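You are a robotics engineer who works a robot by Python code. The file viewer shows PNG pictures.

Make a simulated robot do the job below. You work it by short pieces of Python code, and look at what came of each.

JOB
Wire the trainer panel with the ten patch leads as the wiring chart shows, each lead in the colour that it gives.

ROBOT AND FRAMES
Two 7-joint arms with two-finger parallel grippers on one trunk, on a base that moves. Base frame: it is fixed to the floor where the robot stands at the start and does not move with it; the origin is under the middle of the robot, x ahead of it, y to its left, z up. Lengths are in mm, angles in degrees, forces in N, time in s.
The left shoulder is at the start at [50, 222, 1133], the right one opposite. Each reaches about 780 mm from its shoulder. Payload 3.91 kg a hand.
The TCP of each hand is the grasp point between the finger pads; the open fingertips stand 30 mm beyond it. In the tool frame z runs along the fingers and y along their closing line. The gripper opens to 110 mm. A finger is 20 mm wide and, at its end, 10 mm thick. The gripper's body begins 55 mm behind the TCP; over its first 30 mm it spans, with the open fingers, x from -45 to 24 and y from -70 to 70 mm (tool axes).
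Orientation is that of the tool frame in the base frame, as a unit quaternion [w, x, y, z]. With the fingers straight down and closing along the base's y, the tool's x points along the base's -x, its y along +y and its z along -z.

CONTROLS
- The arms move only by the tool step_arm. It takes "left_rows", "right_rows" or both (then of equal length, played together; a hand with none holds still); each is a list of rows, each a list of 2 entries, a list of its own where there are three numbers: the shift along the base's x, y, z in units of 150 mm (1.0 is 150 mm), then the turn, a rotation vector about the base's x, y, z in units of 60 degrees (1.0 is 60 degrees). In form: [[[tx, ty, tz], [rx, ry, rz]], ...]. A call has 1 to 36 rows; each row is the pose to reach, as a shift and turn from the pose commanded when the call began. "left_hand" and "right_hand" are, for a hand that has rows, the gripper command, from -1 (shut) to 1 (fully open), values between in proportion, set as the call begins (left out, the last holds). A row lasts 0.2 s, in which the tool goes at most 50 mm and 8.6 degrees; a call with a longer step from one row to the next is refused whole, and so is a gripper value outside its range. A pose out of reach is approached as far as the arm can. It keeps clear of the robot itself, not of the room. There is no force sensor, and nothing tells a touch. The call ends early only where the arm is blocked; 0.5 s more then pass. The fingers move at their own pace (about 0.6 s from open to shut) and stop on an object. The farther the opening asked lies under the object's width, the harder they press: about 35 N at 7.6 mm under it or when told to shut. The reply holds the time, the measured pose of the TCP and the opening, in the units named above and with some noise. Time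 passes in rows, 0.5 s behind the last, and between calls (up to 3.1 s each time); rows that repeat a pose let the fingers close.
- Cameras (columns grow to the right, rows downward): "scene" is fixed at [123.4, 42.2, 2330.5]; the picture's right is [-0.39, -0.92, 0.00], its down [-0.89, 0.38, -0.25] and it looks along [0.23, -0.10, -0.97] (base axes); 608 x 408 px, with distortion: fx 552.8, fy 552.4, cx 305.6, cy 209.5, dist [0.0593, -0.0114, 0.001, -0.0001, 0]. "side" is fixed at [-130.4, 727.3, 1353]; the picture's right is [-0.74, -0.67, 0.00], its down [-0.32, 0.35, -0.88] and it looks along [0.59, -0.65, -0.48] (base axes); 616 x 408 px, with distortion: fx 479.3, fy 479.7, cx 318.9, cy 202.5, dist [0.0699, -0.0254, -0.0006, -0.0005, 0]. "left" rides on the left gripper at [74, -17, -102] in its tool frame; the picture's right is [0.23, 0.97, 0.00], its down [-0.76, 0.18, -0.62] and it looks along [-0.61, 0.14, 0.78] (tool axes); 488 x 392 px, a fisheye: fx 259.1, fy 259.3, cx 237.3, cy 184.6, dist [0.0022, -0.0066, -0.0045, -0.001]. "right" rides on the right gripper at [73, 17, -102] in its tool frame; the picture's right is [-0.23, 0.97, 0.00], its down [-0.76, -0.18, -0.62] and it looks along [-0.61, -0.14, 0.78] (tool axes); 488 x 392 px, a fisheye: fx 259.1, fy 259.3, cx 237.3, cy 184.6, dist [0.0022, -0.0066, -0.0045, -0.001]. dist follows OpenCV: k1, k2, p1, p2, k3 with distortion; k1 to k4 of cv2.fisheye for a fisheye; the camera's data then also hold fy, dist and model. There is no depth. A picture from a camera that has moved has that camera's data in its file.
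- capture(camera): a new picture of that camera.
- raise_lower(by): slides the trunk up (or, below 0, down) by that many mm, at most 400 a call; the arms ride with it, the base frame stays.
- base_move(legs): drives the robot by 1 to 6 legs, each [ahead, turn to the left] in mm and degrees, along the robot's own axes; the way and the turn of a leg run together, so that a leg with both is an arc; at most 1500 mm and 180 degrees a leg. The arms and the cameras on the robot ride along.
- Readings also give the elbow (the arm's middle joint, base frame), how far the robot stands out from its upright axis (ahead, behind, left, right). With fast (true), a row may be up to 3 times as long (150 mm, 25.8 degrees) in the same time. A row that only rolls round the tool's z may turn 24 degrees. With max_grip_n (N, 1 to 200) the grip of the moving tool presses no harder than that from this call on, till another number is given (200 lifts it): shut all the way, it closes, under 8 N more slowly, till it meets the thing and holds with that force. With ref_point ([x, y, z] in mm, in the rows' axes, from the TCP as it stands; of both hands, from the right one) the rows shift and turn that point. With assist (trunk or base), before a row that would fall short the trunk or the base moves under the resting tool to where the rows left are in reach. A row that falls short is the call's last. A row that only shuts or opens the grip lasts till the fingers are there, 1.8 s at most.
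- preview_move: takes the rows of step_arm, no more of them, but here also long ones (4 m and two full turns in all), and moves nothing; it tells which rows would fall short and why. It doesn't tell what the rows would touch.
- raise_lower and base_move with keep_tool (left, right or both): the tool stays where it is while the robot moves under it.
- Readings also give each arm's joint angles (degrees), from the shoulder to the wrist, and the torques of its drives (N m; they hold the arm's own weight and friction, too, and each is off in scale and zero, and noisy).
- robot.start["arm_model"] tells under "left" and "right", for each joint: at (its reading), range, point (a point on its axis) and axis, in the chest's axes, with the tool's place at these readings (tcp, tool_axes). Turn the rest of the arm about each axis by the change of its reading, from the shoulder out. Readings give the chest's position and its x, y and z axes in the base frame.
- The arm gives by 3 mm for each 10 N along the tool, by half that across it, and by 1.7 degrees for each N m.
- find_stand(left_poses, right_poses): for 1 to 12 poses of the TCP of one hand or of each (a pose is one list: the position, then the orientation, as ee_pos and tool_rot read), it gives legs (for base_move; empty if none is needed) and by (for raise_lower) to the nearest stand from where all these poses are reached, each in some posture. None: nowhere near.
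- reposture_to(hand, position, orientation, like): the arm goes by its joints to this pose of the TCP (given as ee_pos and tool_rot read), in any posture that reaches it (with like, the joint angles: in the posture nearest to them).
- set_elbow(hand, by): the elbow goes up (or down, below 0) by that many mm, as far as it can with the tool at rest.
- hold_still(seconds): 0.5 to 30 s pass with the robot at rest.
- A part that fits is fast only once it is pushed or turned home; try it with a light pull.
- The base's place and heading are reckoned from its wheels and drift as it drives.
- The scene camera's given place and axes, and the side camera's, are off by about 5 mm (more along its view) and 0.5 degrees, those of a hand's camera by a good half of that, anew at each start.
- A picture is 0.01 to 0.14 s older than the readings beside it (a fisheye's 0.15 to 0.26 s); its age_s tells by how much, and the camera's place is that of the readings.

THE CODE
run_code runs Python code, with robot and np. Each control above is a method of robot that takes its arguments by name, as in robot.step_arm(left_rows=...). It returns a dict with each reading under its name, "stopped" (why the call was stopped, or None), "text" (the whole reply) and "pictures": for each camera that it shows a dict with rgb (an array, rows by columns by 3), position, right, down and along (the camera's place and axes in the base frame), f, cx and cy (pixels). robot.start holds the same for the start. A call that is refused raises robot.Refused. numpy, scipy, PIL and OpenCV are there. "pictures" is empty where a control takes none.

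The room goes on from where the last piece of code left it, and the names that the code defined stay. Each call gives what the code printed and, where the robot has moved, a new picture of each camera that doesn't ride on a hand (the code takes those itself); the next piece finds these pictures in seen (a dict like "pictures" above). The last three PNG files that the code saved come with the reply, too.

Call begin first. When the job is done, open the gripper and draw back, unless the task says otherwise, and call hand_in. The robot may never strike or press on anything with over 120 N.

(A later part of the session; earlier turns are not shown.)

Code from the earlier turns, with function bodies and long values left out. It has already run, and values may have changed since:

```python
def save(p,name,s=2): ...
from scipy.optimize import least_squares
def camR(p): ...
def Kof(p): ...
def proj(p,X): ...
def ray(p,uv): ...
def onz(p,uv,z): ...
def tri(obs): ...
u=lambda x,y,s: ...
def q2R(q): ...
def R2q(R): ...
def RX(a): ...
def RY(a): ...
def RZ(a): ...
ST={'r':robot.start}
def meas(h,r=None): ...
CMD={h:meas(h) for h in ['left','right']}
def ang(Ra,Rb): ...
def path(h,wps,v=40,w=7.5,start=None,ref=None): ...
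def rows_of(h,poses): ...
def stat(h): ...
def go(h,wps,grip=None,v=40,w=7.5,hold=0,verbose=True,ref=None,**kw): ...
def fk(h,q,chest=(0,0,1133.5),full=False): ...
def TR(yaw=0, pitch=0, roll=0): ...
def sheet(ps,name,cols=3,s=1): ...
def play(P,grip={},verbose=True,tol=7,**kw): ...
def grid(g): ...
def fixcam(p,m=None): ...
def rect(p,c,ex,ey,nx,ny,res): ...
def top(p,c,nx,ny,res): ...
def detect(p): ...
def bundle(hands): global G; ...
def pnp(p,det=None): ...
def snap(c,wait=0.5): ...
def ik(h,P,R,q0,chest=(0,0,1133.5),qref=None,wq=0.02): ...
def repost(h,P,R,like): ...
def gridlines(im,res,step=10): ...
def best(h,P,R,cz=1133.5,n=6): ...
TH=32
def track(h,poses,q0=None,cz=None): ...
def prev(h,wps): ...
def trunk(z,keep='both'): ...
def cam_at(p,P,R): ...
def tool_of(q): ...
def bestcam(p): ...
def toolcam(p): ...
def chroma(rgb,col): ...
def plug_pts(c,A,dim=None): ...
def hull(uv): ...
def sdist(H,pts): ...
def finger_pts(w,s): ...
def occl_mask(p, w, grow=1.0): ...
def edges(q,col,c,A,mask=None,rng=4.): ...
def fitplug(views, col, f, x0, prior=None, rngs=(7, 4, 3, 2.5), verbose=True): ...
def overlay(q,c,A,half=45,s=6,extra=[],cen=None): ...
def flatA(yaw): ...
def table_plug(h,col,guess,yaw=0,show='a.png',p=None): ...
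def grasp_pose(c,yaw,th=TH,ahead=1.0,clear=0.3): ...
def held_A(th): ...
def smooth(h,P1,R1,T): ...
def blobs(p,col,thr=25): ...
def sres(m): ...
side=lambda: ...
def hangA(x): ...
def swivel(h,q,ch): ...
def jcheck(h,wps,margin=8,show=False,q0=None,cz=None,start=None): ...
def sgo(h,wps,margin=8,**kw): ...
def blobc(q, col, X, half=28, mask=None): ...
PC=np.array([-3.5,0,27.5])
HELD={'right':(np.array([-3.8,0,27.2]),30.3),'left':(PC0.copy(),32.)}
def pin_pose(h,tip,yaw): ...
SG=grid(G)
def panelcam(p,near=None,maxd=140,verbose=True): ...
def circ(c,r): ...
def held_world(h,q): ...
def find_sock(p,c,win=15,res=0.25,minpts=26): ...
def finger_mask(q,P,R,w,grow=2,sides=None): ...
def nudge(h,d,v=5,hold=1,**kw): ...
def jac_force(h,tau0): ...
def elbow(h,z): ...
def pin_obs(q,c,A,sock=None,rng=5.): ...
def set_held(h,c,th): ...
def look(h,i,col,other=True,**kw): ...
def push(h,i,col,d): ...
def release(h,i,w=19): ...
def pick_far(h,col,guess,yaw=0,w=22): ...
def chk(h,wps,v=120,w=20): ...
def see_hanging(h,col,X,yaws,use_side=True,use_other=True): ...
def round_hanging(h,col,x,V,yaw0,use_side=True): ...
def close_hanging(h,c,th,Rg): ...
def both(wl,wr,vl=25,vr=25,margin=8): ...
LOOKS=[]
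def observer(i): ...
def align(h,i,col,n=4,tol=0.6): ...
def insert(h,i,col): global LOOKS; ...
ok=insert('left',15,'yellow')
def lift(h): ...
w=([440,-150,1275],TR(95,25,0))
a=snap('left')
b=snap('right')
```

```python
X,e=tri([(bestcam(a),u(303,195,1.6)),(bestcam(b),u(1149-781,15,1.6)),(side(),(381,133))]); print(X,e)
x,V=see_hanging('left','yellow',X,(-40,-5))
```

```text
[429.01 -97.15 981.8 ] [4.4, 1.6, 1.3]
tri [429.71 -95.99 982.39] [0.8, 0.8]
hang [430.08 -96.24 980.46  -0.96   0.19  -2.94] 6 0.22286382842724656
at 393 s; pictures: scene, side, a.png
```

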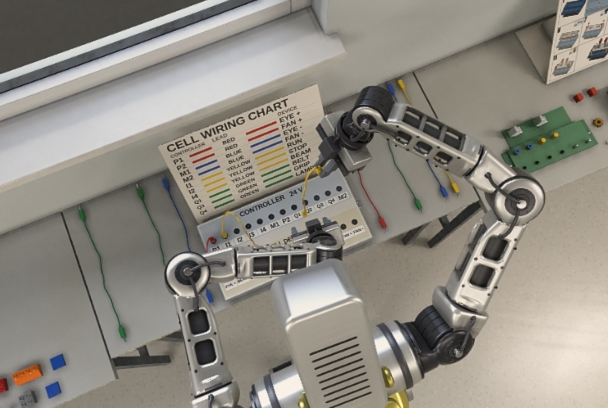

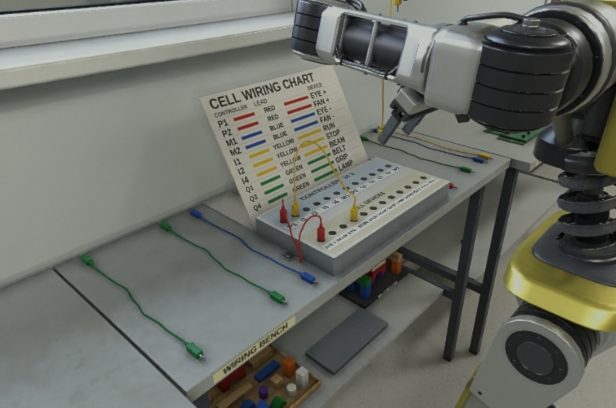

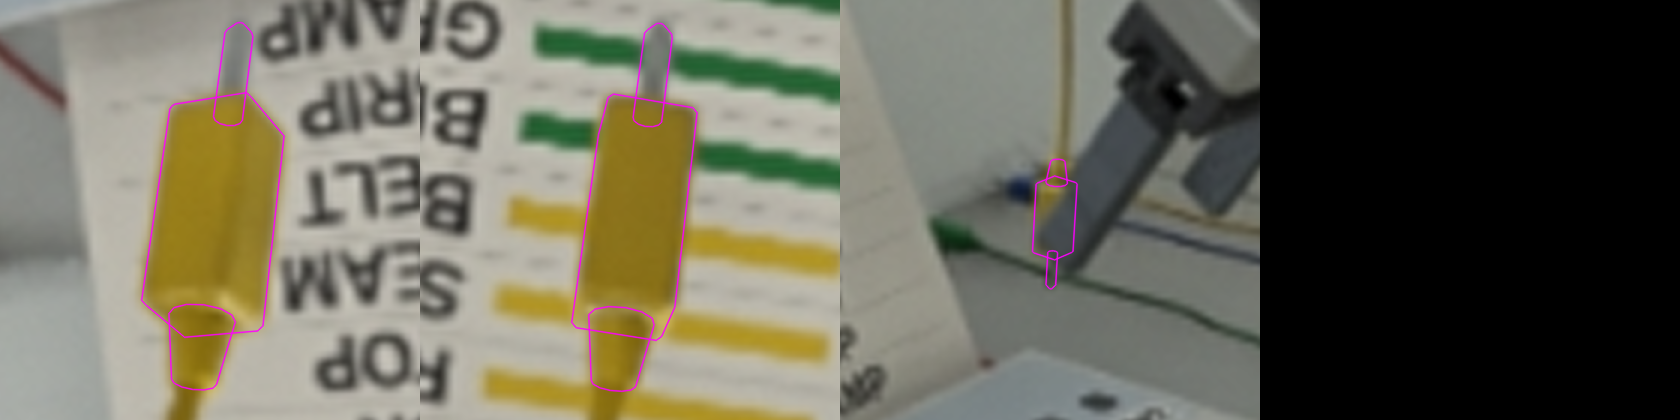

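```python
def round_hanging(h,col,x,V,yaw0):
    yw=yaw0+((x[5]-yaw0+45)%90-45); ax=hangA(x[3:])[:,2]; d=RZ(yw)[:,0]; tilt=np.degrees(np.arctan2(ax@d,-ax[2]))
    Rg=TR(yw,TH+np.clip(tilt,-2,6),0); Pg=x[:3]-Rg@PC; off=tool_of(V[1][0])[0]-CMD[h][0]
    sgo(h,[(Pg-off+RZ(yw)@[-25,0,0],Rg),(Pg-off,Rg,10)],grip=40,verbose=False)
    p=snap(h,1.0); q=panelcam(p,verbose=False)[0]; W=[(q,occl_mask(p,40))]
    x2,n,rms=fitplug(W,col,lambda x:(x[:3],hangA(x[3:])),x,prior=[.6,.6,.6,.6,.6,.1])
    v=x[:3]-q['position']; v/=np.linalg.norm(v); dd=x2[:3]-x[:3]; X=x[:3]+dd-0.8*v*(dd@v)
    Pt,Rt=tool_of(q); c=Rt.T@(X-Pt); ax=Rt.T@hangA(x[3:])[:,2]; th=np.degrees(np.arctan2(ax[0],ax[2]))
    print('yaw',yw,'plug in tool',c,'th',th)
    sheet([overlay(q,X,hangA(x[3:]),60,4),overlay(side(),X,hangA(x[3:]),40,6)],'b.png',2)
    assert np.linalg.norm(c-PC)<5 and n>60 and rms<0.7
    return c,th,Rg
c,th,Rg=round_hanging('left','yellow',x,V,0); close_hanging('left',c,th,Rg)
Pl,Rl=pin_pose('left',SG[16]+[-20,0,70],0); P,R=pin_pose('right',SG[2]+[0,0,50],90)
sgo('right',[([480,-150,1200],TR(92,28,0))],v=20)
both([([385,-50,1000],Rl),(Pl,Rl)],[([495,-120,1080],R),([492,-40,980],R),(P,R)],20,20)
a=snap('left'); b=snap('right'); sheet([a,b],'a.png',2,1.6)
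```

```text
fit [429.55 -95.92 980.34  -0.82   0.43  -1.42] n [96] rms 0.25
yaw -2.939489967175035 plug in tool [-2.97 -0.53 27.96] th 32.296433976630894
left p [ 412.2  -95.  1001. ] err [ 0.23 -0.33  0.88] aerr 0.20 w 10.8 q [  92   -3 -104   99 -122   82  -76] elb [ 346  188 1233]
right p [ 477.4 -150.4 1202.3] err [-2.6 -0.4  2.3] aerr 0.53 w 10.7 q [ 126   42 -116   86  -41   74  123] elb [ 243 -406 1358]
left p [346.1  10.7 963.8] err [-1.37 -0.14 -0.14] aerr 0.12 w 10.8 q [  90   12 -113  125 -132   87  -59] elb [ 346  264 1219]
right p [487.1  60.9 943. ] err [-1.4   0.28 -0.96] aerr 0.57 w 10.7 q [  95    9 -123   75  -49   35  132] elb [ 345 -252 1244]
at 404 s; pictures: scene, side, b.png, a.png
```

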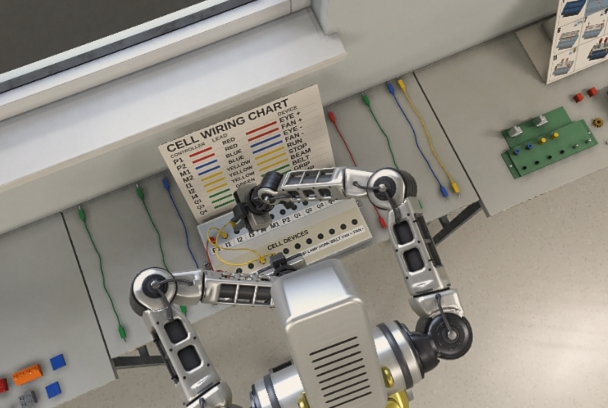

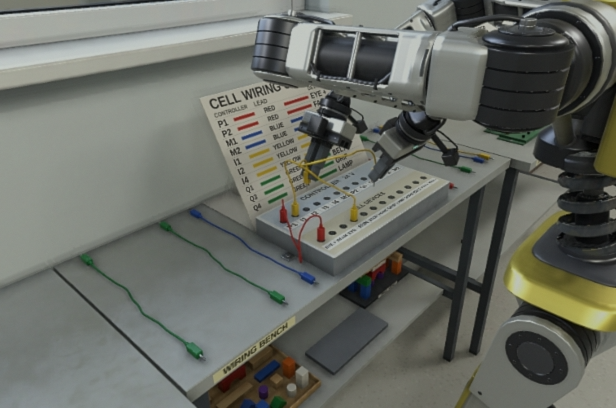

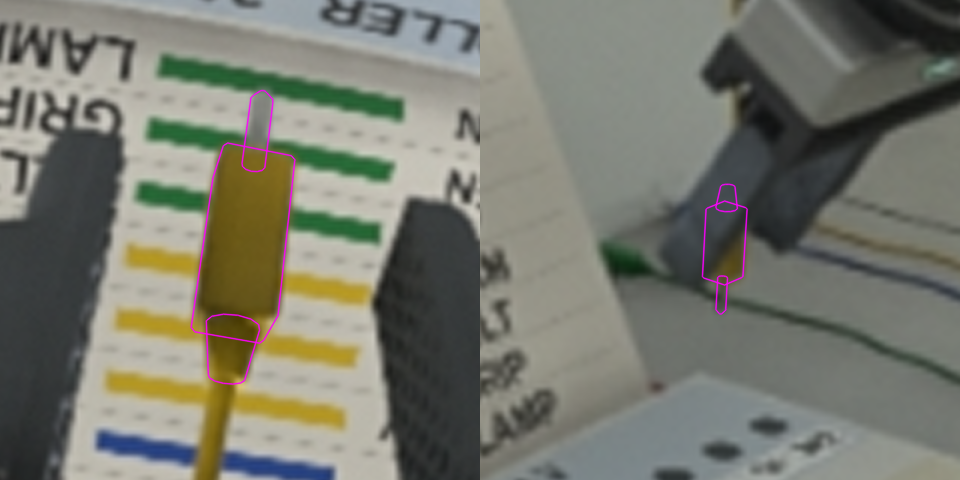

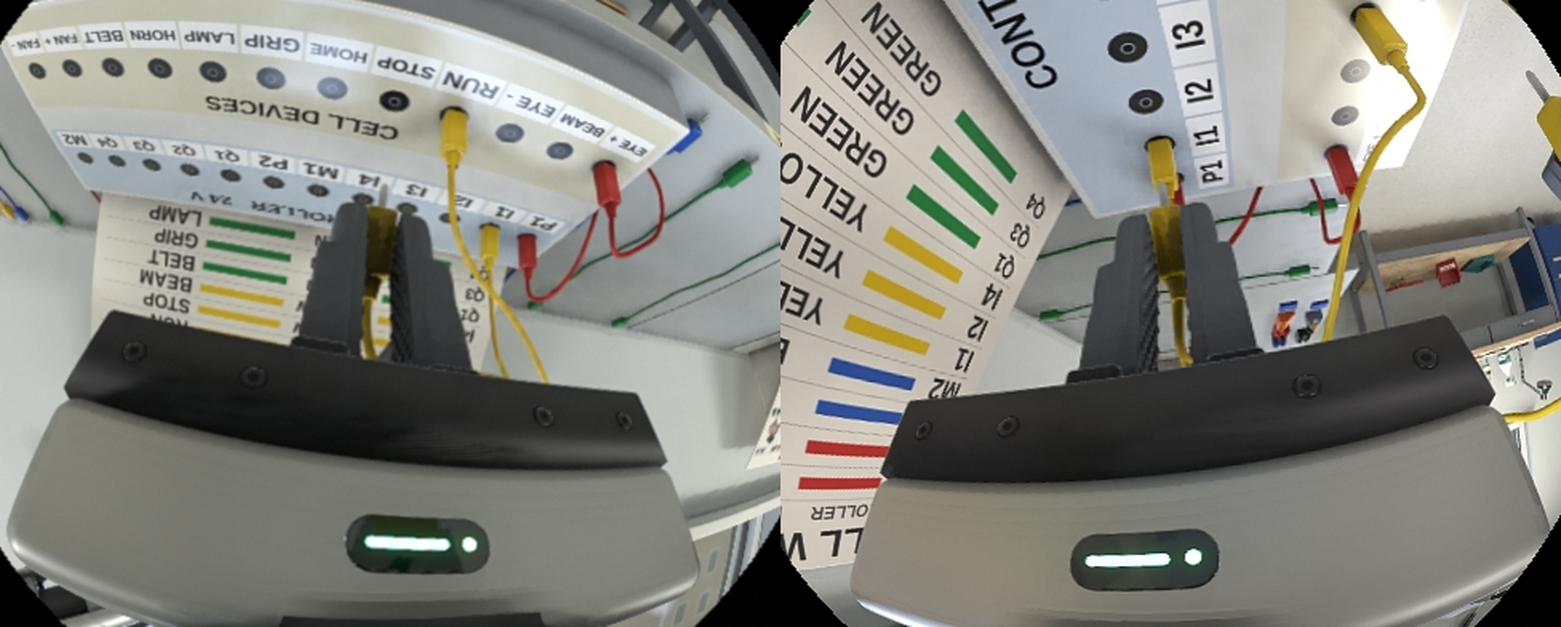

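```python
elbow('right',1130)
P,R=pin_pose('right',SG[2]+[0,0,5],90)
both([(Pl+[10,-25,30],TR(0,26,0))],[(P,R)],10,10)
LOOKS=[]; d,A,V=look('right',2,'yellow'); sheet([v[0] for v in V],'b.png',2,1.6)
```

```text
right p [486.1  60.9 943.2] err [-2.4   0.28 -0.76] aerr 0.57 w 10.7 q [  93   13 -113   78  -60   41  140] elb [ 347 -269 1207]
left p [359.3 -14.9 995. ] err [ 1.83 -0.74  1.06] aerr 0.36 w 10.8 q [  97   11 -102  120 -114   86  -68] elb [ 344  258 1231]
right p [488.5  60.9 900.2] err [-0.    0.28  1.24] aerr 0.57 w 10.7 q [  88   11 -114   73  -61   39  136] elb [ 346 -262 1177]
tip-sock [ 0.13 -0.86  5.58] tilt [0.49 0.19] x [ 1.    0.07 -0.48 -0.  ] socks [3, 8] edges [65, 0] pin [(45, 0.1), (29, 0.0)] rms 0.11
at 408 s; pictures: scene, side, a.png, b.png
```

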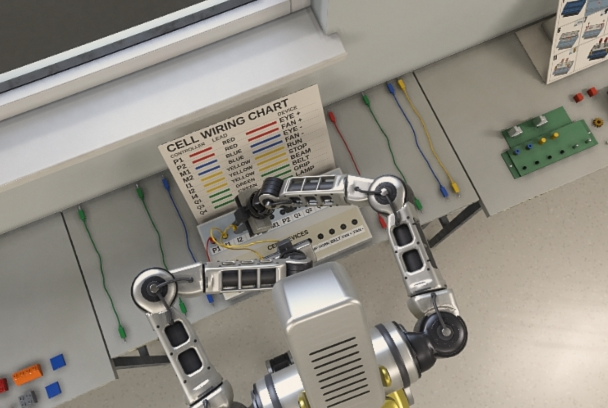

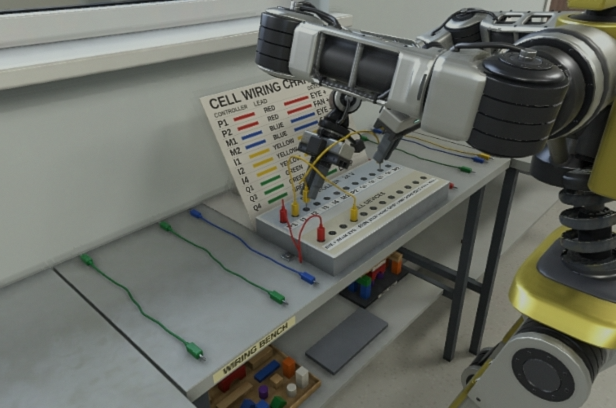

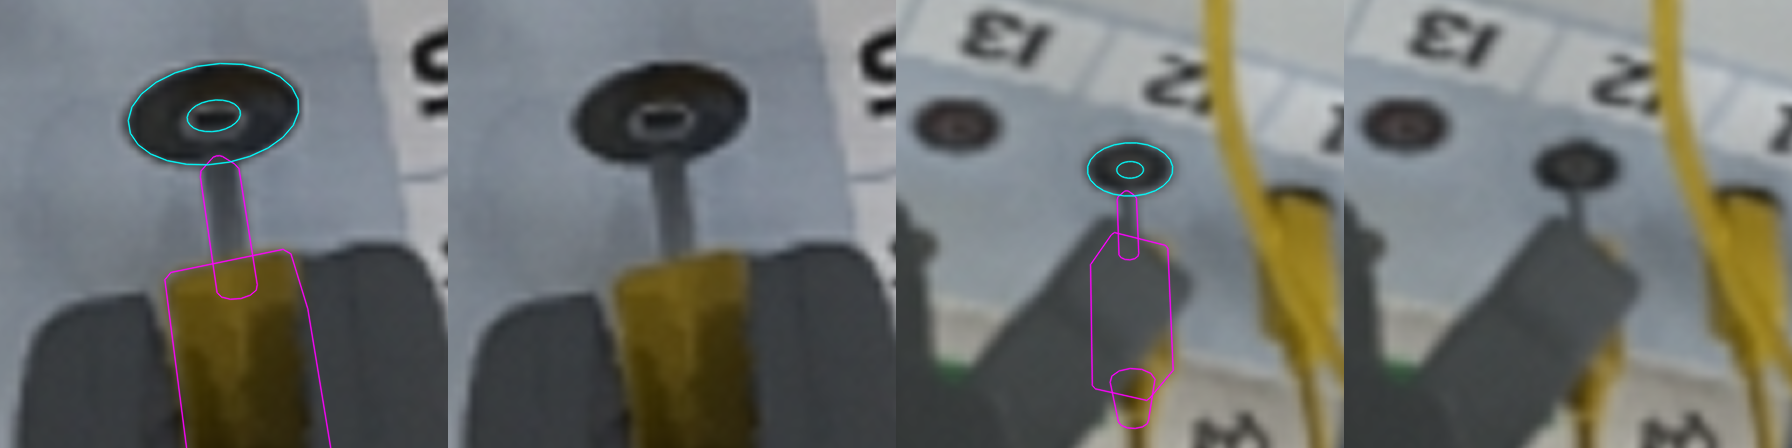

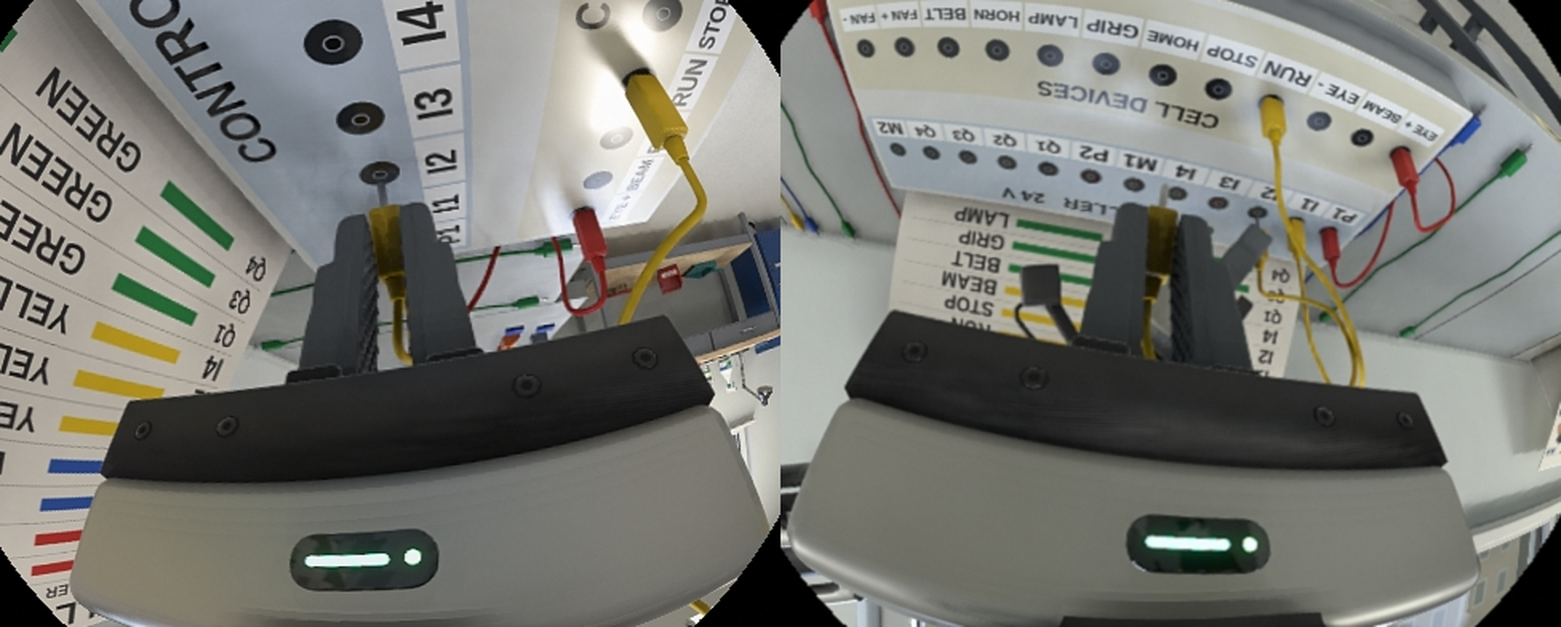

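```python
ok=insert('right',2,'yellow')
if ok:
    release('right',2,22)
    P,R=observer(16); sgo('right',[(P+[50,20,20],R),(P,R)],grip=60); go('right',[(P,R)],grip=110,verbose=False)
    P,R=pin_pose('left',SG[16]+[0,0,5],0)
    sgo('left',[(P+[-5,0,55],R),(P,R,12)],v=20,margin=5)
    a=snap('left'); b=snap('right'); sheet([a,b],'b.png',2,1.6)
```

```text
tip-sock [ 0.32 -0.76  5.64] tilt [0.49 0.2 ] x [-0.09 -0.04  0.16 -0.  ] socks [3, 8] edges [65, 1] pin [(45, 0.1), (36, 0.0)] rms 0.12
tip-sock [-0.75 -0.81  3.67] tilt [0.48 0.17] x [ 0.18  0.06 -0.36  0.  ] socks [3, 8] edges [65, 1] pin [(51, 0.0), (25, -0.0)] rms 0.11
tip-sock [-0.27  0.65  3.35] tilt [0.51 0.2 ] x [-0.11 -0.05  0.2  -0.  ] socks [3, 8] edges [65, 2] pin [(56, 0.1), (25, -0.0)] rms 0.11
tip-sock [-0.3   0.34  3.47] tilt [0.51 0.2 ] x [ 0.14  0.04 -0.25 -0.  ] socks [3, 9] edges [65, 2] pin [(53, 0.1), (21, -0.0)] rms 0.11
  cmd -6.0 lag 1.5 F [2.84 2.31 1.8 ]
tip-sock [ 0.16 -0.11 -3.67] tilt [0.61 0.54] x [-0.02 -0.04 -0.01  0.  ] socks [4] edges [65] pin [None] rms 0.13
  cmd -11.0 lag 2.6 F [2.44 1.79 5.32]
  cmd -15.0 lag 6.6 F [-0.05 -1.99  9.8 ]
  cmd -18.0 lag 4.7 F [ 1.04 -1.32  7.21]
  cmd -20.0 lag 6.6 F [-0.62 -0.25 10.17]
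  cmd -21.5 lag 8.0 F [-1.17  0.07 13.16]
tip-sock [  0.38  -0.27 -13.37] tilt [0.45 0.74] x [ 0.08 -0.    0.07  0.  ] socks [3] edges [65] pin [None] rms 0.14
  cmd -14.0 lag 0.7 F [ 0.82 -0.4   1.25]
  cmd -12.5 lag -0.8 F [ 0.48 -0.95 -1.1 ]
tip-sock [  0.35  -0.27 -13.32] tilt [0.35 0.2 ] x [ 0.03 -0.03  0.04  0.  ] socks [3] edges [66] pin [None] rms 0.12
  cmd -18.0 lag 4.7 F [ 0.66 -1.43  5.46]
  cmd -14.5 lag 1.2 F [ 2.65 -1.09  0.93]
SEATED -13.37061570308083 -13.317038030781987
right p [487.4  31.1 925. ] err [-1.45  0.02  1.15] aerr 0.41 w 22.0 q [  91   17 -114   80  -61   40  136] elb [ 337 -290 1200]
right p [ 428.9 -114.6  939.7] err [-2.23  1.06 -0.36] aerr 0.70 w 59.8 q [  99   42 -118  101  -66   49  126] elb [ 283 -409 1224]
left p [367.3  10.1 900.3] err [-0.17 -0.74  1.36] aerr 0.27 w 10.8 q [  88   11 -117  119 -136   81  -60] elb [ 345  264 1178]
at 428 s; pictures: scene, side, a.png, b.png
```

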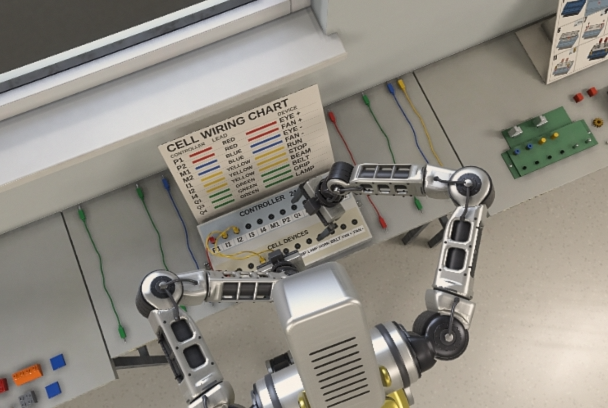

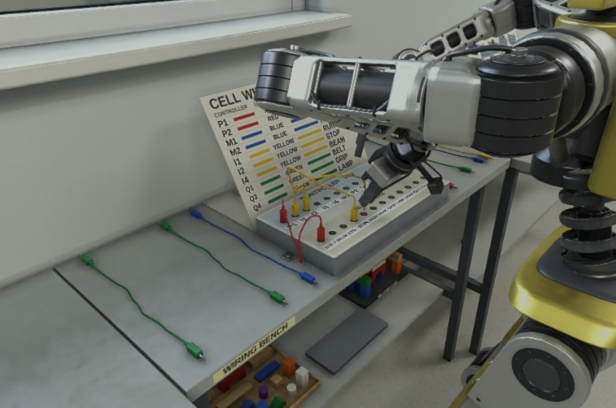

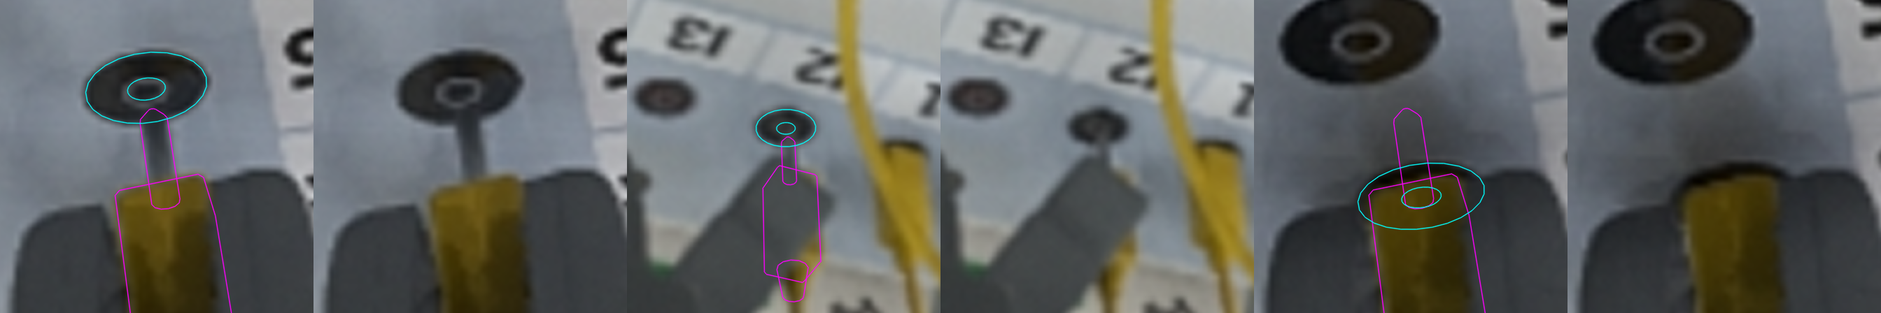

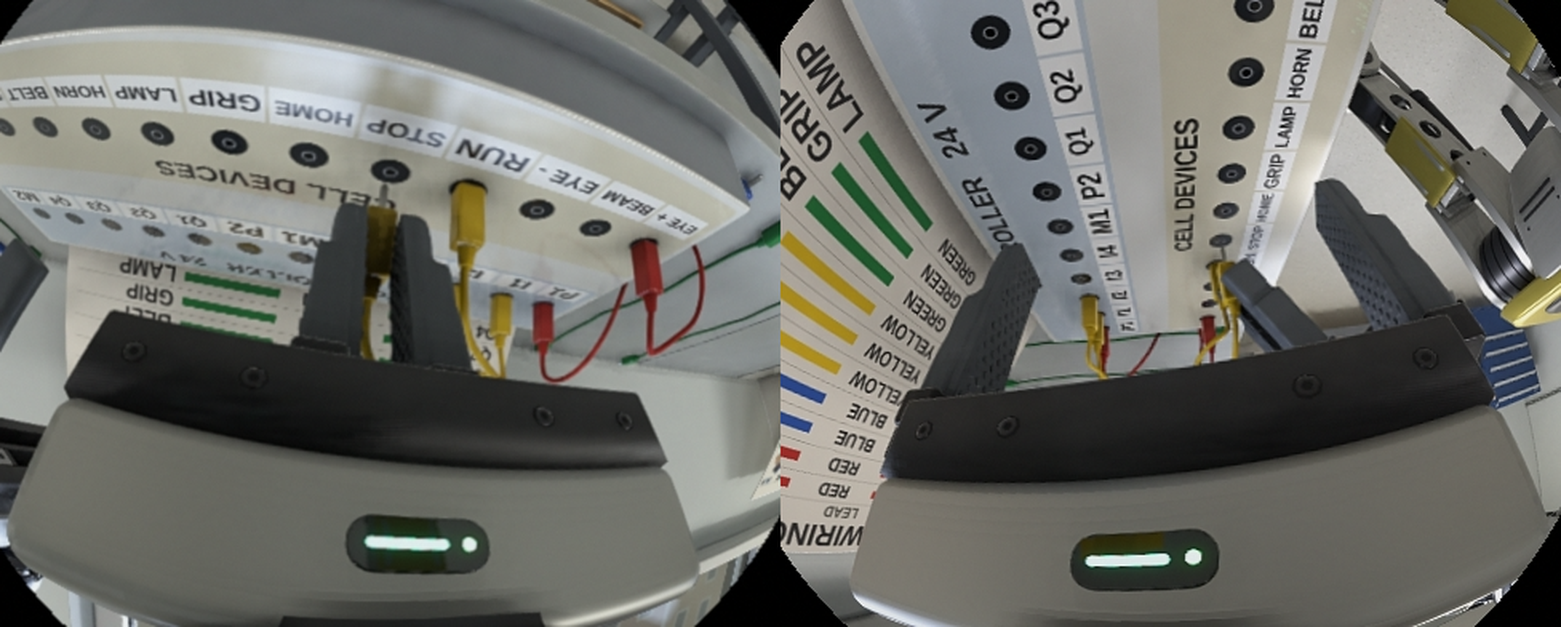

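```python
def look(h,i,col,other=True,wait=0.5):
    o='left' if h=='right' else 'right'
    p=snap(h,wait); q,n=panelcam(p,SG[i],verbose=False); c,A=held_world(h,q); Pt,Rt=tool_of(q); ns=[n]
    V=[(q,finger_mask(q,Pt,Rt,11,2))]
    if other:
        po=snap(o,0); qo,n=panelcam(po,SG[i],160,verbose=False); ns.append(n); V.append((qo,np.maximum(finger_mask(qo,Pt,Rt,11,2),occl_mask(po,ST['r'][o+'_gripper_width']))))
    f=lambda x:(c+Rt@x,A); x=np.zeros(3); prior=np.array([.3,.5,.3] if other else [1.5,1.5,1.5])
    for rng in (4,3,2.5):
        E=[edges(qq,col,*f(x),m,rng) for qq,m in V]; PO=[pin_obs(qq,*f(x),SG[i],rng+1) for qq,m in V]
        def r(x):
            o_=[x*prior]; cc,AA=f(x); Pp=plug_pts(cc,AA)
            for k,((qq,m),e,po_) in enumerate(zip(V,E,PO)):
                ee=e[e[:,2]==0,:2]
                if len(ee): o_.append(sdist(hull(proj(qq,Pp[0])),ee)*(.7 if k==0 else .2))
                if po_ is not None:
                    l=proj(qq,[cc+AA[:,2]*14,cc+AA[:,2]*27]); t=(l[1]-l[0])/np.linalg.norm(l[1]-l[0]); dd=po_[0]-l[0]
                    o_.append(np.full(25,(dd[0]*t[1]-dd[1]*t[0])))
            return np.concatenate(o_)
        s=least_squares(r,x,loss='soft_l1',f_scale=0.3); x=s.x
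    c,A=f(x); tip=c+A[:,2]*27.5
    print('tip',tip-SG[i],'x',x,'s',ns,'pin',[None if t is None else round(t[1]) for t in PO],'rms %.2f'%np.sqrt(np.mean(s.fun**2)))
    if other: HELD[h]=(HELD[h][0]+x,HELD[h][1])
    ex=[circ(SG[i],8),circ(SG[i],2.5)]; ims=[]
    for qq,_ in V: ims+=[overlay(qq,c,A,32,7,ex,cen=tip+[0,0,8]),overlay(qq,c,None,32,7,cen=tip+[0,0,8])]
    if not other: ims+=[np.zeros_like(ims[0])]*2
    LOOKS.append(ims); sheet(ims,'a.png',4,0.8); return tip-SG[i],A,V
def push(h,i,col,d):
    tau0=np.array(ST['r'][h+'_joint torques']); z=d[2]; e0=(meas(h)[0]-CMD[h][0])[2]; log=[]
    def step(dz):
        nonlocal z
        nudge(h,[0,0,dz],v=2.5,tol=16); z+=dz; F=jac_force(h,tau0); lag=(meas(h)[0]-CMD[h][0])[2]-e0
        log.append('%.0f/%.1f/%.0fN'%(z,lag,F[2])); return F,lag
    step(-6-z)
    d,A,V=look(h,i,col,other=False)
    if d[2]>-2.4 or np.hypot(*d[:2])>1.8:
        print('NOT ENTERED',log); nudge(h,[0,0,3.5-z],tol=16); return False
    for dz in (-5,-4,-3,-2,-1.5):
        F,lag=step(dz)
        if F[2]>20 or lag>9: break
    d,A,V=look(h,i,col,other=False)
    if d[2]>-13.0:
        F,lag=step(-2); d,A,V=look(h,i,col,other=False)
    step(-14.0-z)
    F,lag=step(1.7); d2,A,V=look(h,i,col,other=False)
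    step(-6); step(3.8); print('cmd/lag/F',' '.join(log))
    ok=d2[2]<-12.8 and d[2]<-12.8; print('SEATED' if ok else 'NOT SEATED'); return ok
def observer(i): return (SG[i]+[72,-127,95],TR(105,25,0))
sgo('right',[observer(16)])
ok=insert('left',16,'yellow')
if ok:
    release('left',16)
    sgo('left',[([335,40,1040],TR(0,15,0)),([400,250,1110],TR(0,0,0))],margin=3)
    save(snap('side',0),'b.png',2)
```

```text
right p [ 455.1 -112.6  940.9] err [-2.03  3.06  0.84] aerr 0.56 w 109.4 q [  96   38 -115   92  -61   56  115] elb [ 297 -390 1215]
tip [ 0.42 -1.26  6.69] x [-0.3   0.17 -0.39] s [9, 11] pin [34, 60] rms 0.22
tip [-0.13  0.13  3.71] x [-0.04  0.04 -0.04] s [8, 11] pin [53, 68] rms 0.18
tip [-0.33  0.32 -5.97] x [0.15 0.11 0.01] s [9] pin [None] rms 0.19
tip [ -0.22   0.39 -13.76] x [0.25 0.17 0.03] s [8] pin [None] rms 0.22
tip [ -0.34   0.44 -13.71] x [0.27 0.19 0.02] s [8] pin [None] rms 0.19
cmd/lag/F -6/-1.6/4N -11/1.9/8N -15/1.1/9N -18/3.6/9N -20/5.5/13N -22/7.0/20N -14/-0.3/3N -12/-2.0/-5N -18/3.8/8N -14/0.1/2N
SEATED
left p [336.7  11.8 921.4] err [-0.42 -0.11 -1.13] aerr 0.29 w 18.9 q [  89   11 -115  126 -134   87  -56] elb [ 347  259 1185]
left p [ 399.1  249.  1111.5] err [-0.9 -1.   1.5] aerr 0.28 w 18.9 q [ 106   59  -90  111  -77  100 -127] elb [ 215  466 1247]
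at 444 s; pictures: scene, side, a.png, b.png
```

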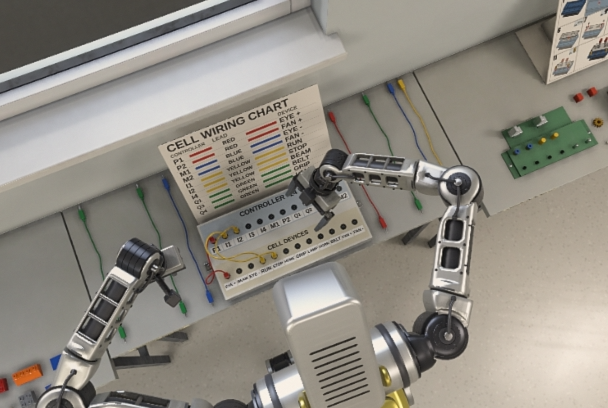

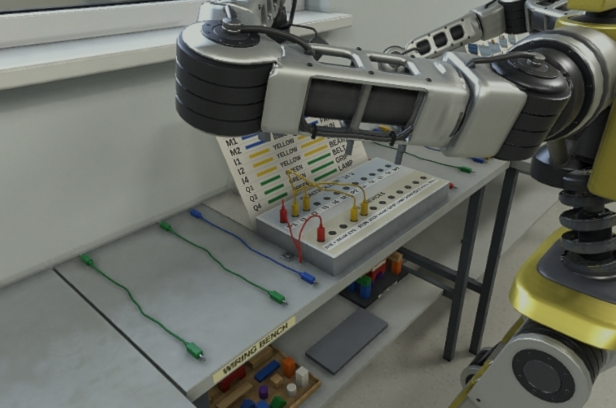

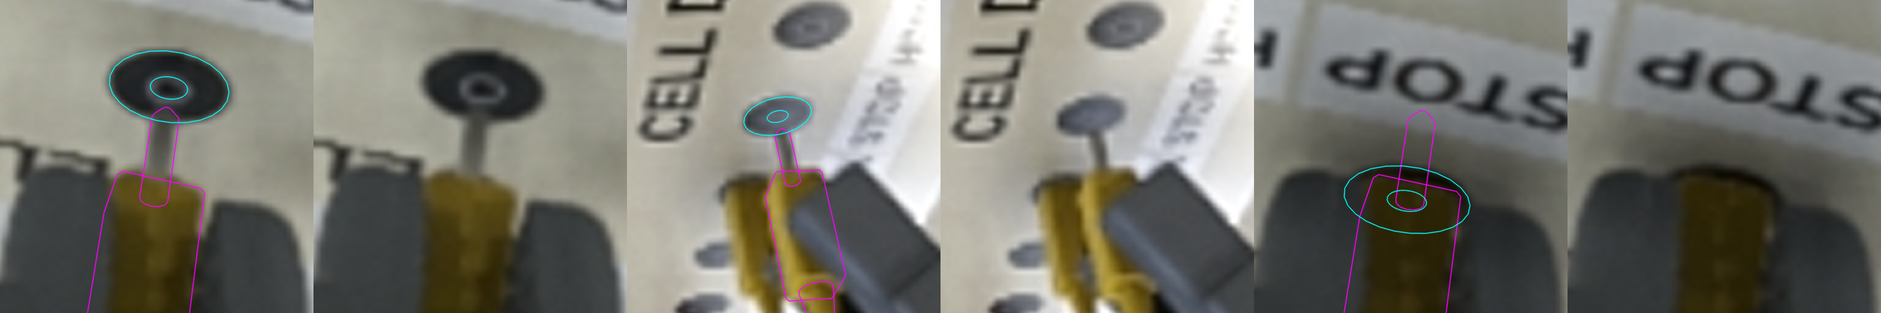

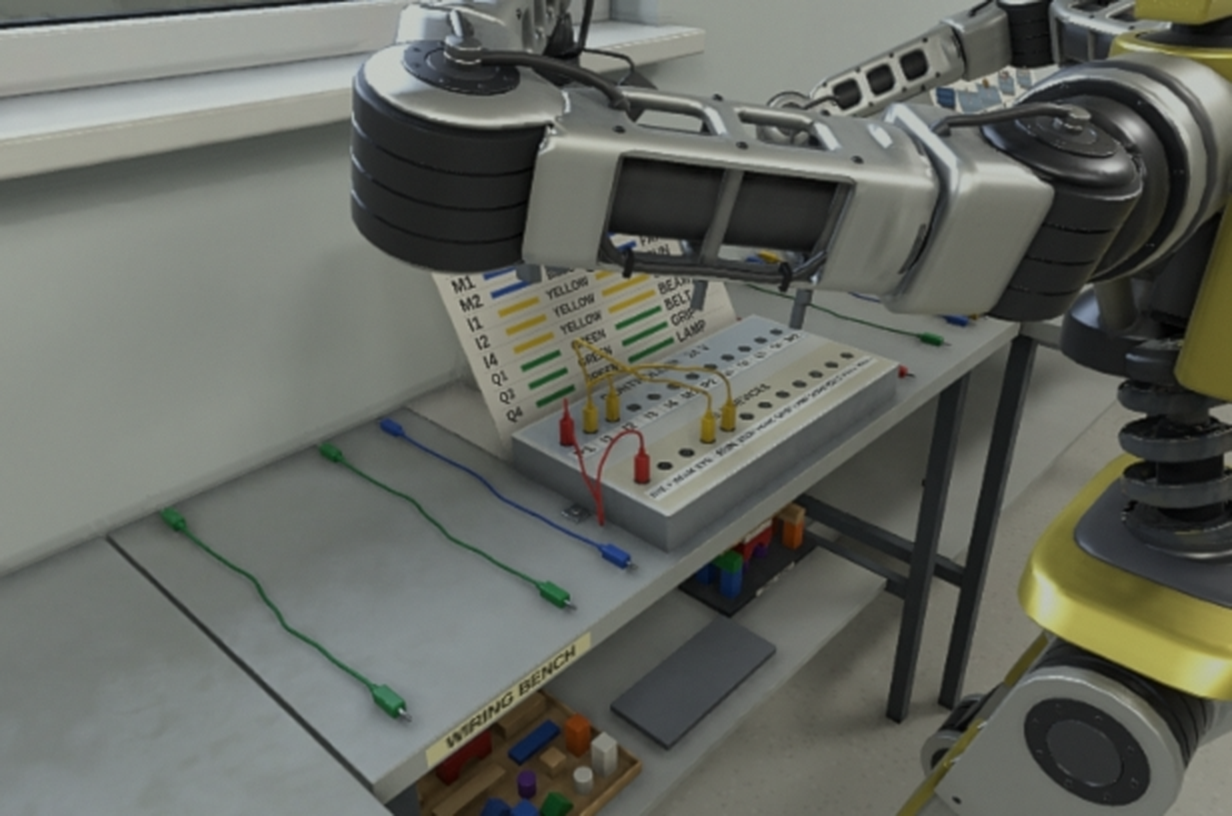

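```python
def drag(h,col,guess,dx=-46):
    R=TR(0,0,180); g=np.r_[guess,805.5]
    sgo(h,[(g+[0,0,75],R)],grip=24)
    c,yw,im1,q,n,rms=table_plug(h,col,g,180); assert n>35 and rms<0.8 and np.linalg.norm(c-g)<15
    off=tool_of(q)[0]-CMD[h][0]; P=np.r_[c[:2],832.5]-off
    sgo(h,[(P+[0,0,25],R),(P+[0,0,11],R,10)],grip=22,verbose=False)
    c2,yw,im2,q,n,rms=table_plug(h,col,c,180); sheet([im1,im2],'a.png',2,0.7); assert np.linalg.norm(c2-c)<4
    off2=tool_of(q)[0]-CMD[h][0]; P=np.r_[c2[:2],832.5]-off2
    go(h,[(P,R,5)],verbose=False); go(h,[(P,R)],grip=0,hold=4)
    go(h,[(P+[0,0,3],R),(P+[dx,0,3],R,8),(P+[dx,0,0.3],R)],verbose=False,hold=1)
    go(h,[(CMD[h][0],R)],grip=20,hold=3,verbose=False); go(h,[(CMD[h][0]+[0,0,25],R,10),(CMD[h][0]+[30,0,90],R)],verbose=False)
sgo('right',[([450,-220,1000],TR(130,10,0)),([420,-420,960],TR(0,0,180))],grip=24)
trunk(1060)
drag('right','yellow',[381,-541])
```

```text
right p [ 418.9 -420.8  960.3] err [-1.1 -0.8  0.3] aerr 0.54 w 24.1 q [ 108   73 -121   96  -86   75   20] elb [ 149 -501 1223]
trunk [0.0, 0.2, 1056.1] None
left p [ 399.   250.6 1112.3] err [-1.   0.6  2.3] aerr 0.20 w 18.9 q [ 123   50  -88   94  -65  115 -129] elb [ 220  439 1171]
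right p [ 418.8 -419.9  961.1] err [-1.2  0.1  1.1] aerr 0.54 w 24.1 q [ 125   72 -116   94  -79   97   20] elb [ 145 -500 1111]
right p [ 381.4 -542.6  879.5] err [ 0.4 -1.6 -1. ] aerr 0.28 w 24.1 q [ 118   85 -118   84  -88   90   -2] elb [  92 -517 1070]
fit [ 370.12 -536.99  180.61] n [88] rms 0.42
fit [ 369.42 -537.48  181.25] n [113] rms 0.53
right p [ 369.3 -538.8  832.1] err [ 0.2  -1.87 -0.38] aerr 0.43 w 10.8 q [ 112   87 -120   88  -89   82    0] elb [  85 -518 1060]
at 459 s; pictures: scene, side, a.png
```

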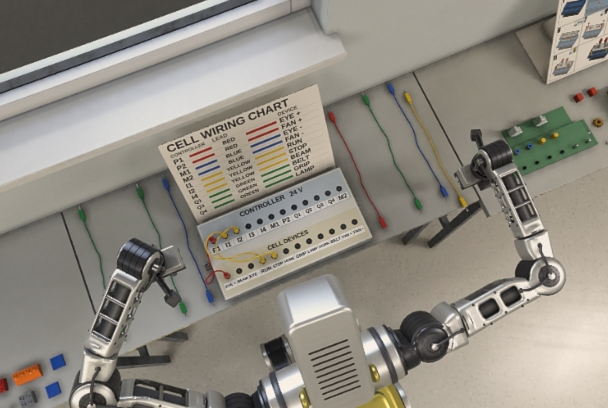

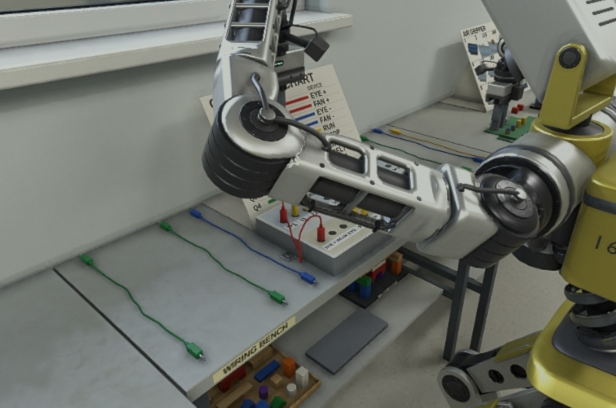

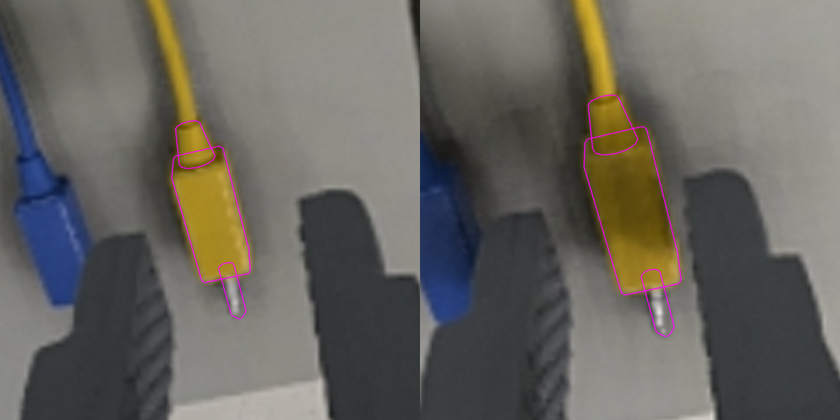

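```python
a=snap('right'); save(a,'b.png',2)
drag('right','blue',[369,-503],-36)
T=snap('scene',0); save({'rgb':T['rgb'][60:250,320:500]},'c.png',5)
```

```text
right p [ 367.7 -504.4  880.8] err [-1.3 -1.4  0.3] aerr 0.43 w 23.9 q [ 111   88 -109   95  -89   92    7] elb [  80 -518 1059]
fit [ 371.11 -502.96  180.64] n [93] rms 0.32
fit [ 370.93 -504.16  180.76] n [113] rms 0.36
right p [ 370.  -501.   831.2] err [-0.4   0.34 -1.41] aerr 0.38 w 10.9 q [ 105   87 -112   95  -90   83    8] elb [  84 -518 1055]
at 469 s; pictures: scene, side, b.png, a.png, c.png
```

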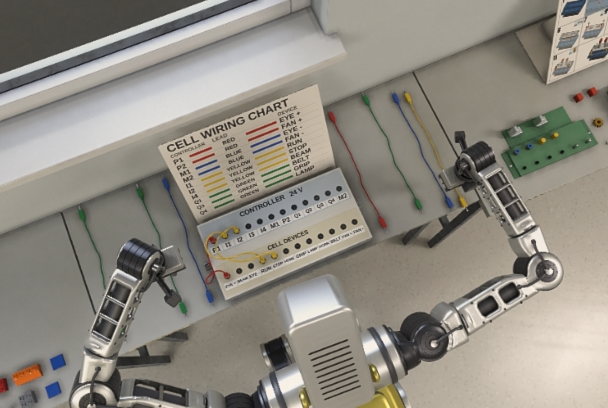

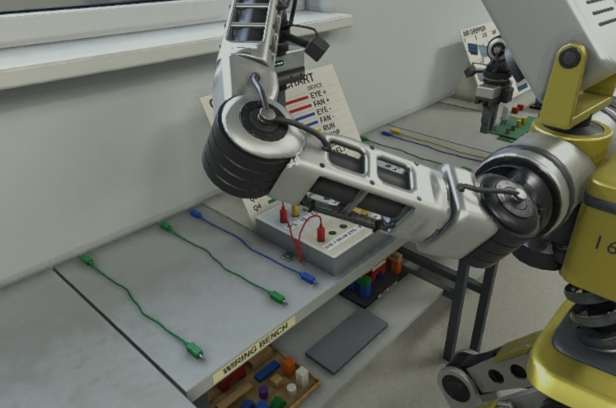

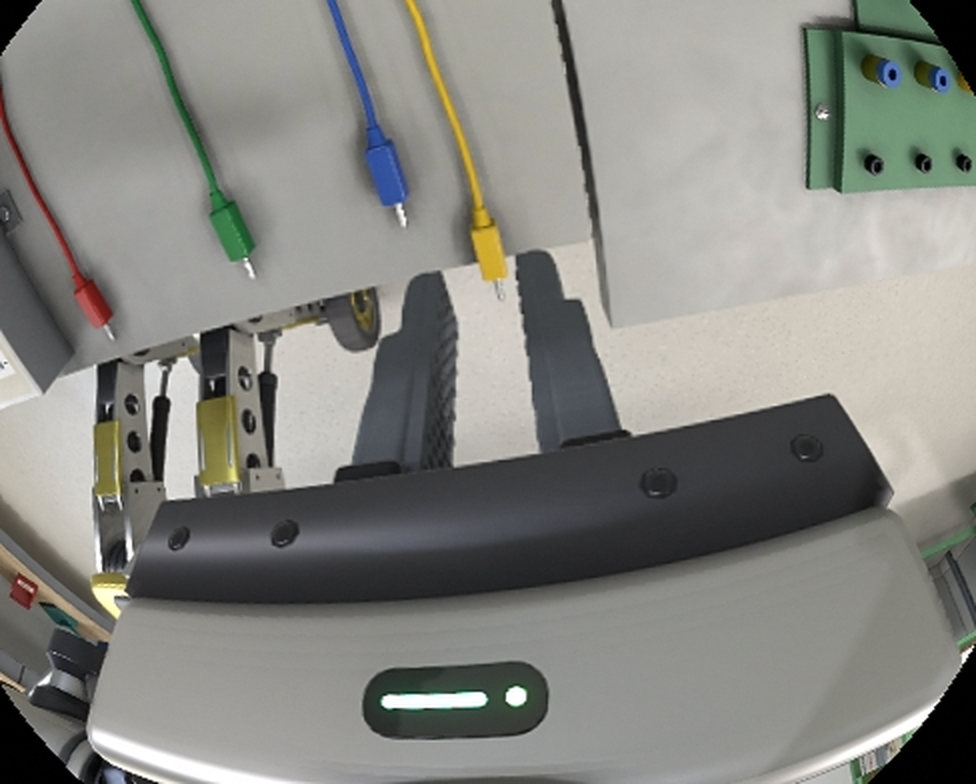

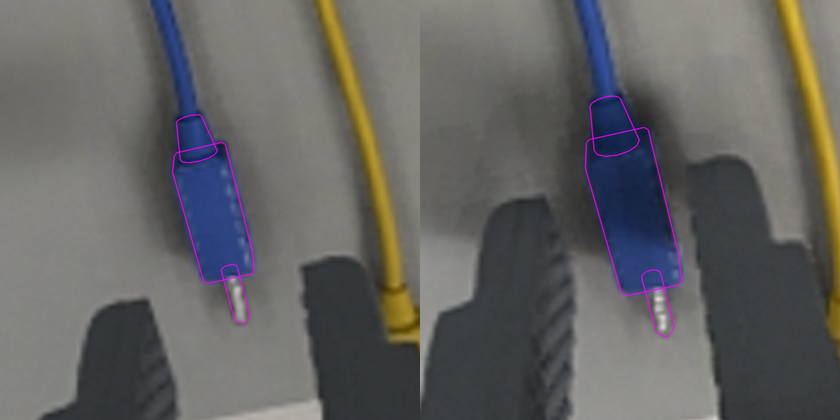

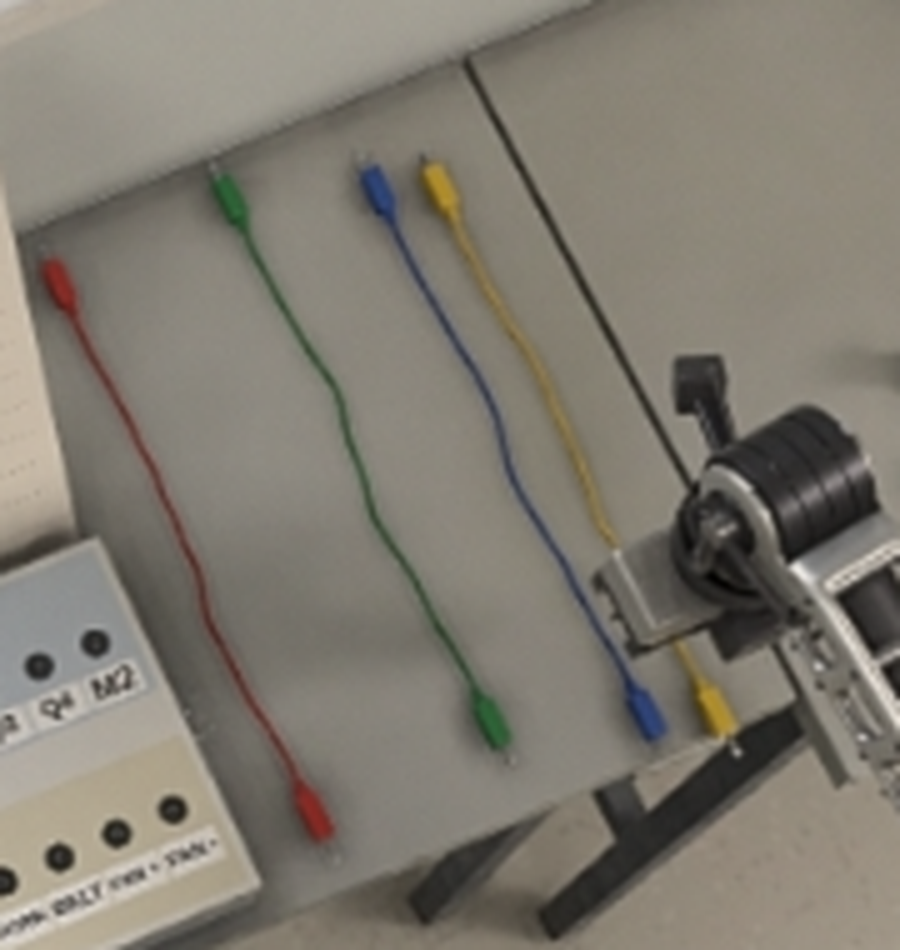

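```python
gy=onz(T,u(438,188,5)+np.array([320,60]),806)[0][:2]+[-6,-11]; gb=onz(T,u(377,189,5)+np.array([320,60]),806)[0][:2]+[-6,-11]; print(gy,gb)
sgo('right',[([480,-520,930],TR(0,20,180))])
elbow('right',1010)
P,R=grasp_pose(np.r_[gy,805.5],0); jcheck('right',[(P+[-30,0,45],R),(P,R)],show=True)
pick_far('right','yellow',gy)
```

```text
[ 679.03 -537.3 ] [ 692.78 -503.58]
right p [ 479.7 -520.3  930.1] err [-0.3 -0.3  0.1] aerr 0.17 w 19.8 q [105  78 -99  80 -89  76   2] elb [ 127 -508 1078]
right p [ 480.4 -520.3  929.4] err [ 0.4 -0.3 -0.6] aerr 0.19 w 19.8 q [  54   72  -33   80 -105   90    0] elb [ 139 -502 1016]
   right [ 517. -524.  915.] [  50.   70.  -32.   78. -106.   77.   -1.] e 0.0 
   right [ 554. -529.  900.] [  47.   67.  -31.   74. -108.   64.   -4.] e 0.0 
   right [ 591. -533.  885.] [  45.   62.  -30.   68. -108.   52.   -9.] e 0.0 
   right [ 628. -537.  870.] [  46.   56.  -28.   59. -106.   40.  -19.] e 0.0 
   right [ 658. -537.  825.] [  52.   46.  -27.   41. -103.   36.  -34.] e 0.0 
right p [ 628.2 -538.7  869.8] err [ 0.31 -1.4   0.12] aerr 0.47 w 26.0 q [  46   56  -29   58 -106   39  -18] elb [ 187 -459  952]
fit [ 676.02 -536.57   -1.58] n [84] rms 0.45
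fit [ 676.08 -536.44   -1.95] n [112] rms 0.66
right p [ 656.1 -535.7  824.9] err [ 1.25 -0.53  0.4 ] aerr 0.30 w 21.9 q [  50   47  -30   44 -106   34  -27] elb [ 223 -434  942]
F [-3.83  0.34  1.53]
right p [ 656.2 -535.7  824.9] err [ 1.35 -0.53  0.4 ] aerr 0.30 w 11.1 q [  50   47  -30   44 -106   34  -27] elb [ 223 -434  942]
at 480 s; pictures: scene, side, a.png
```

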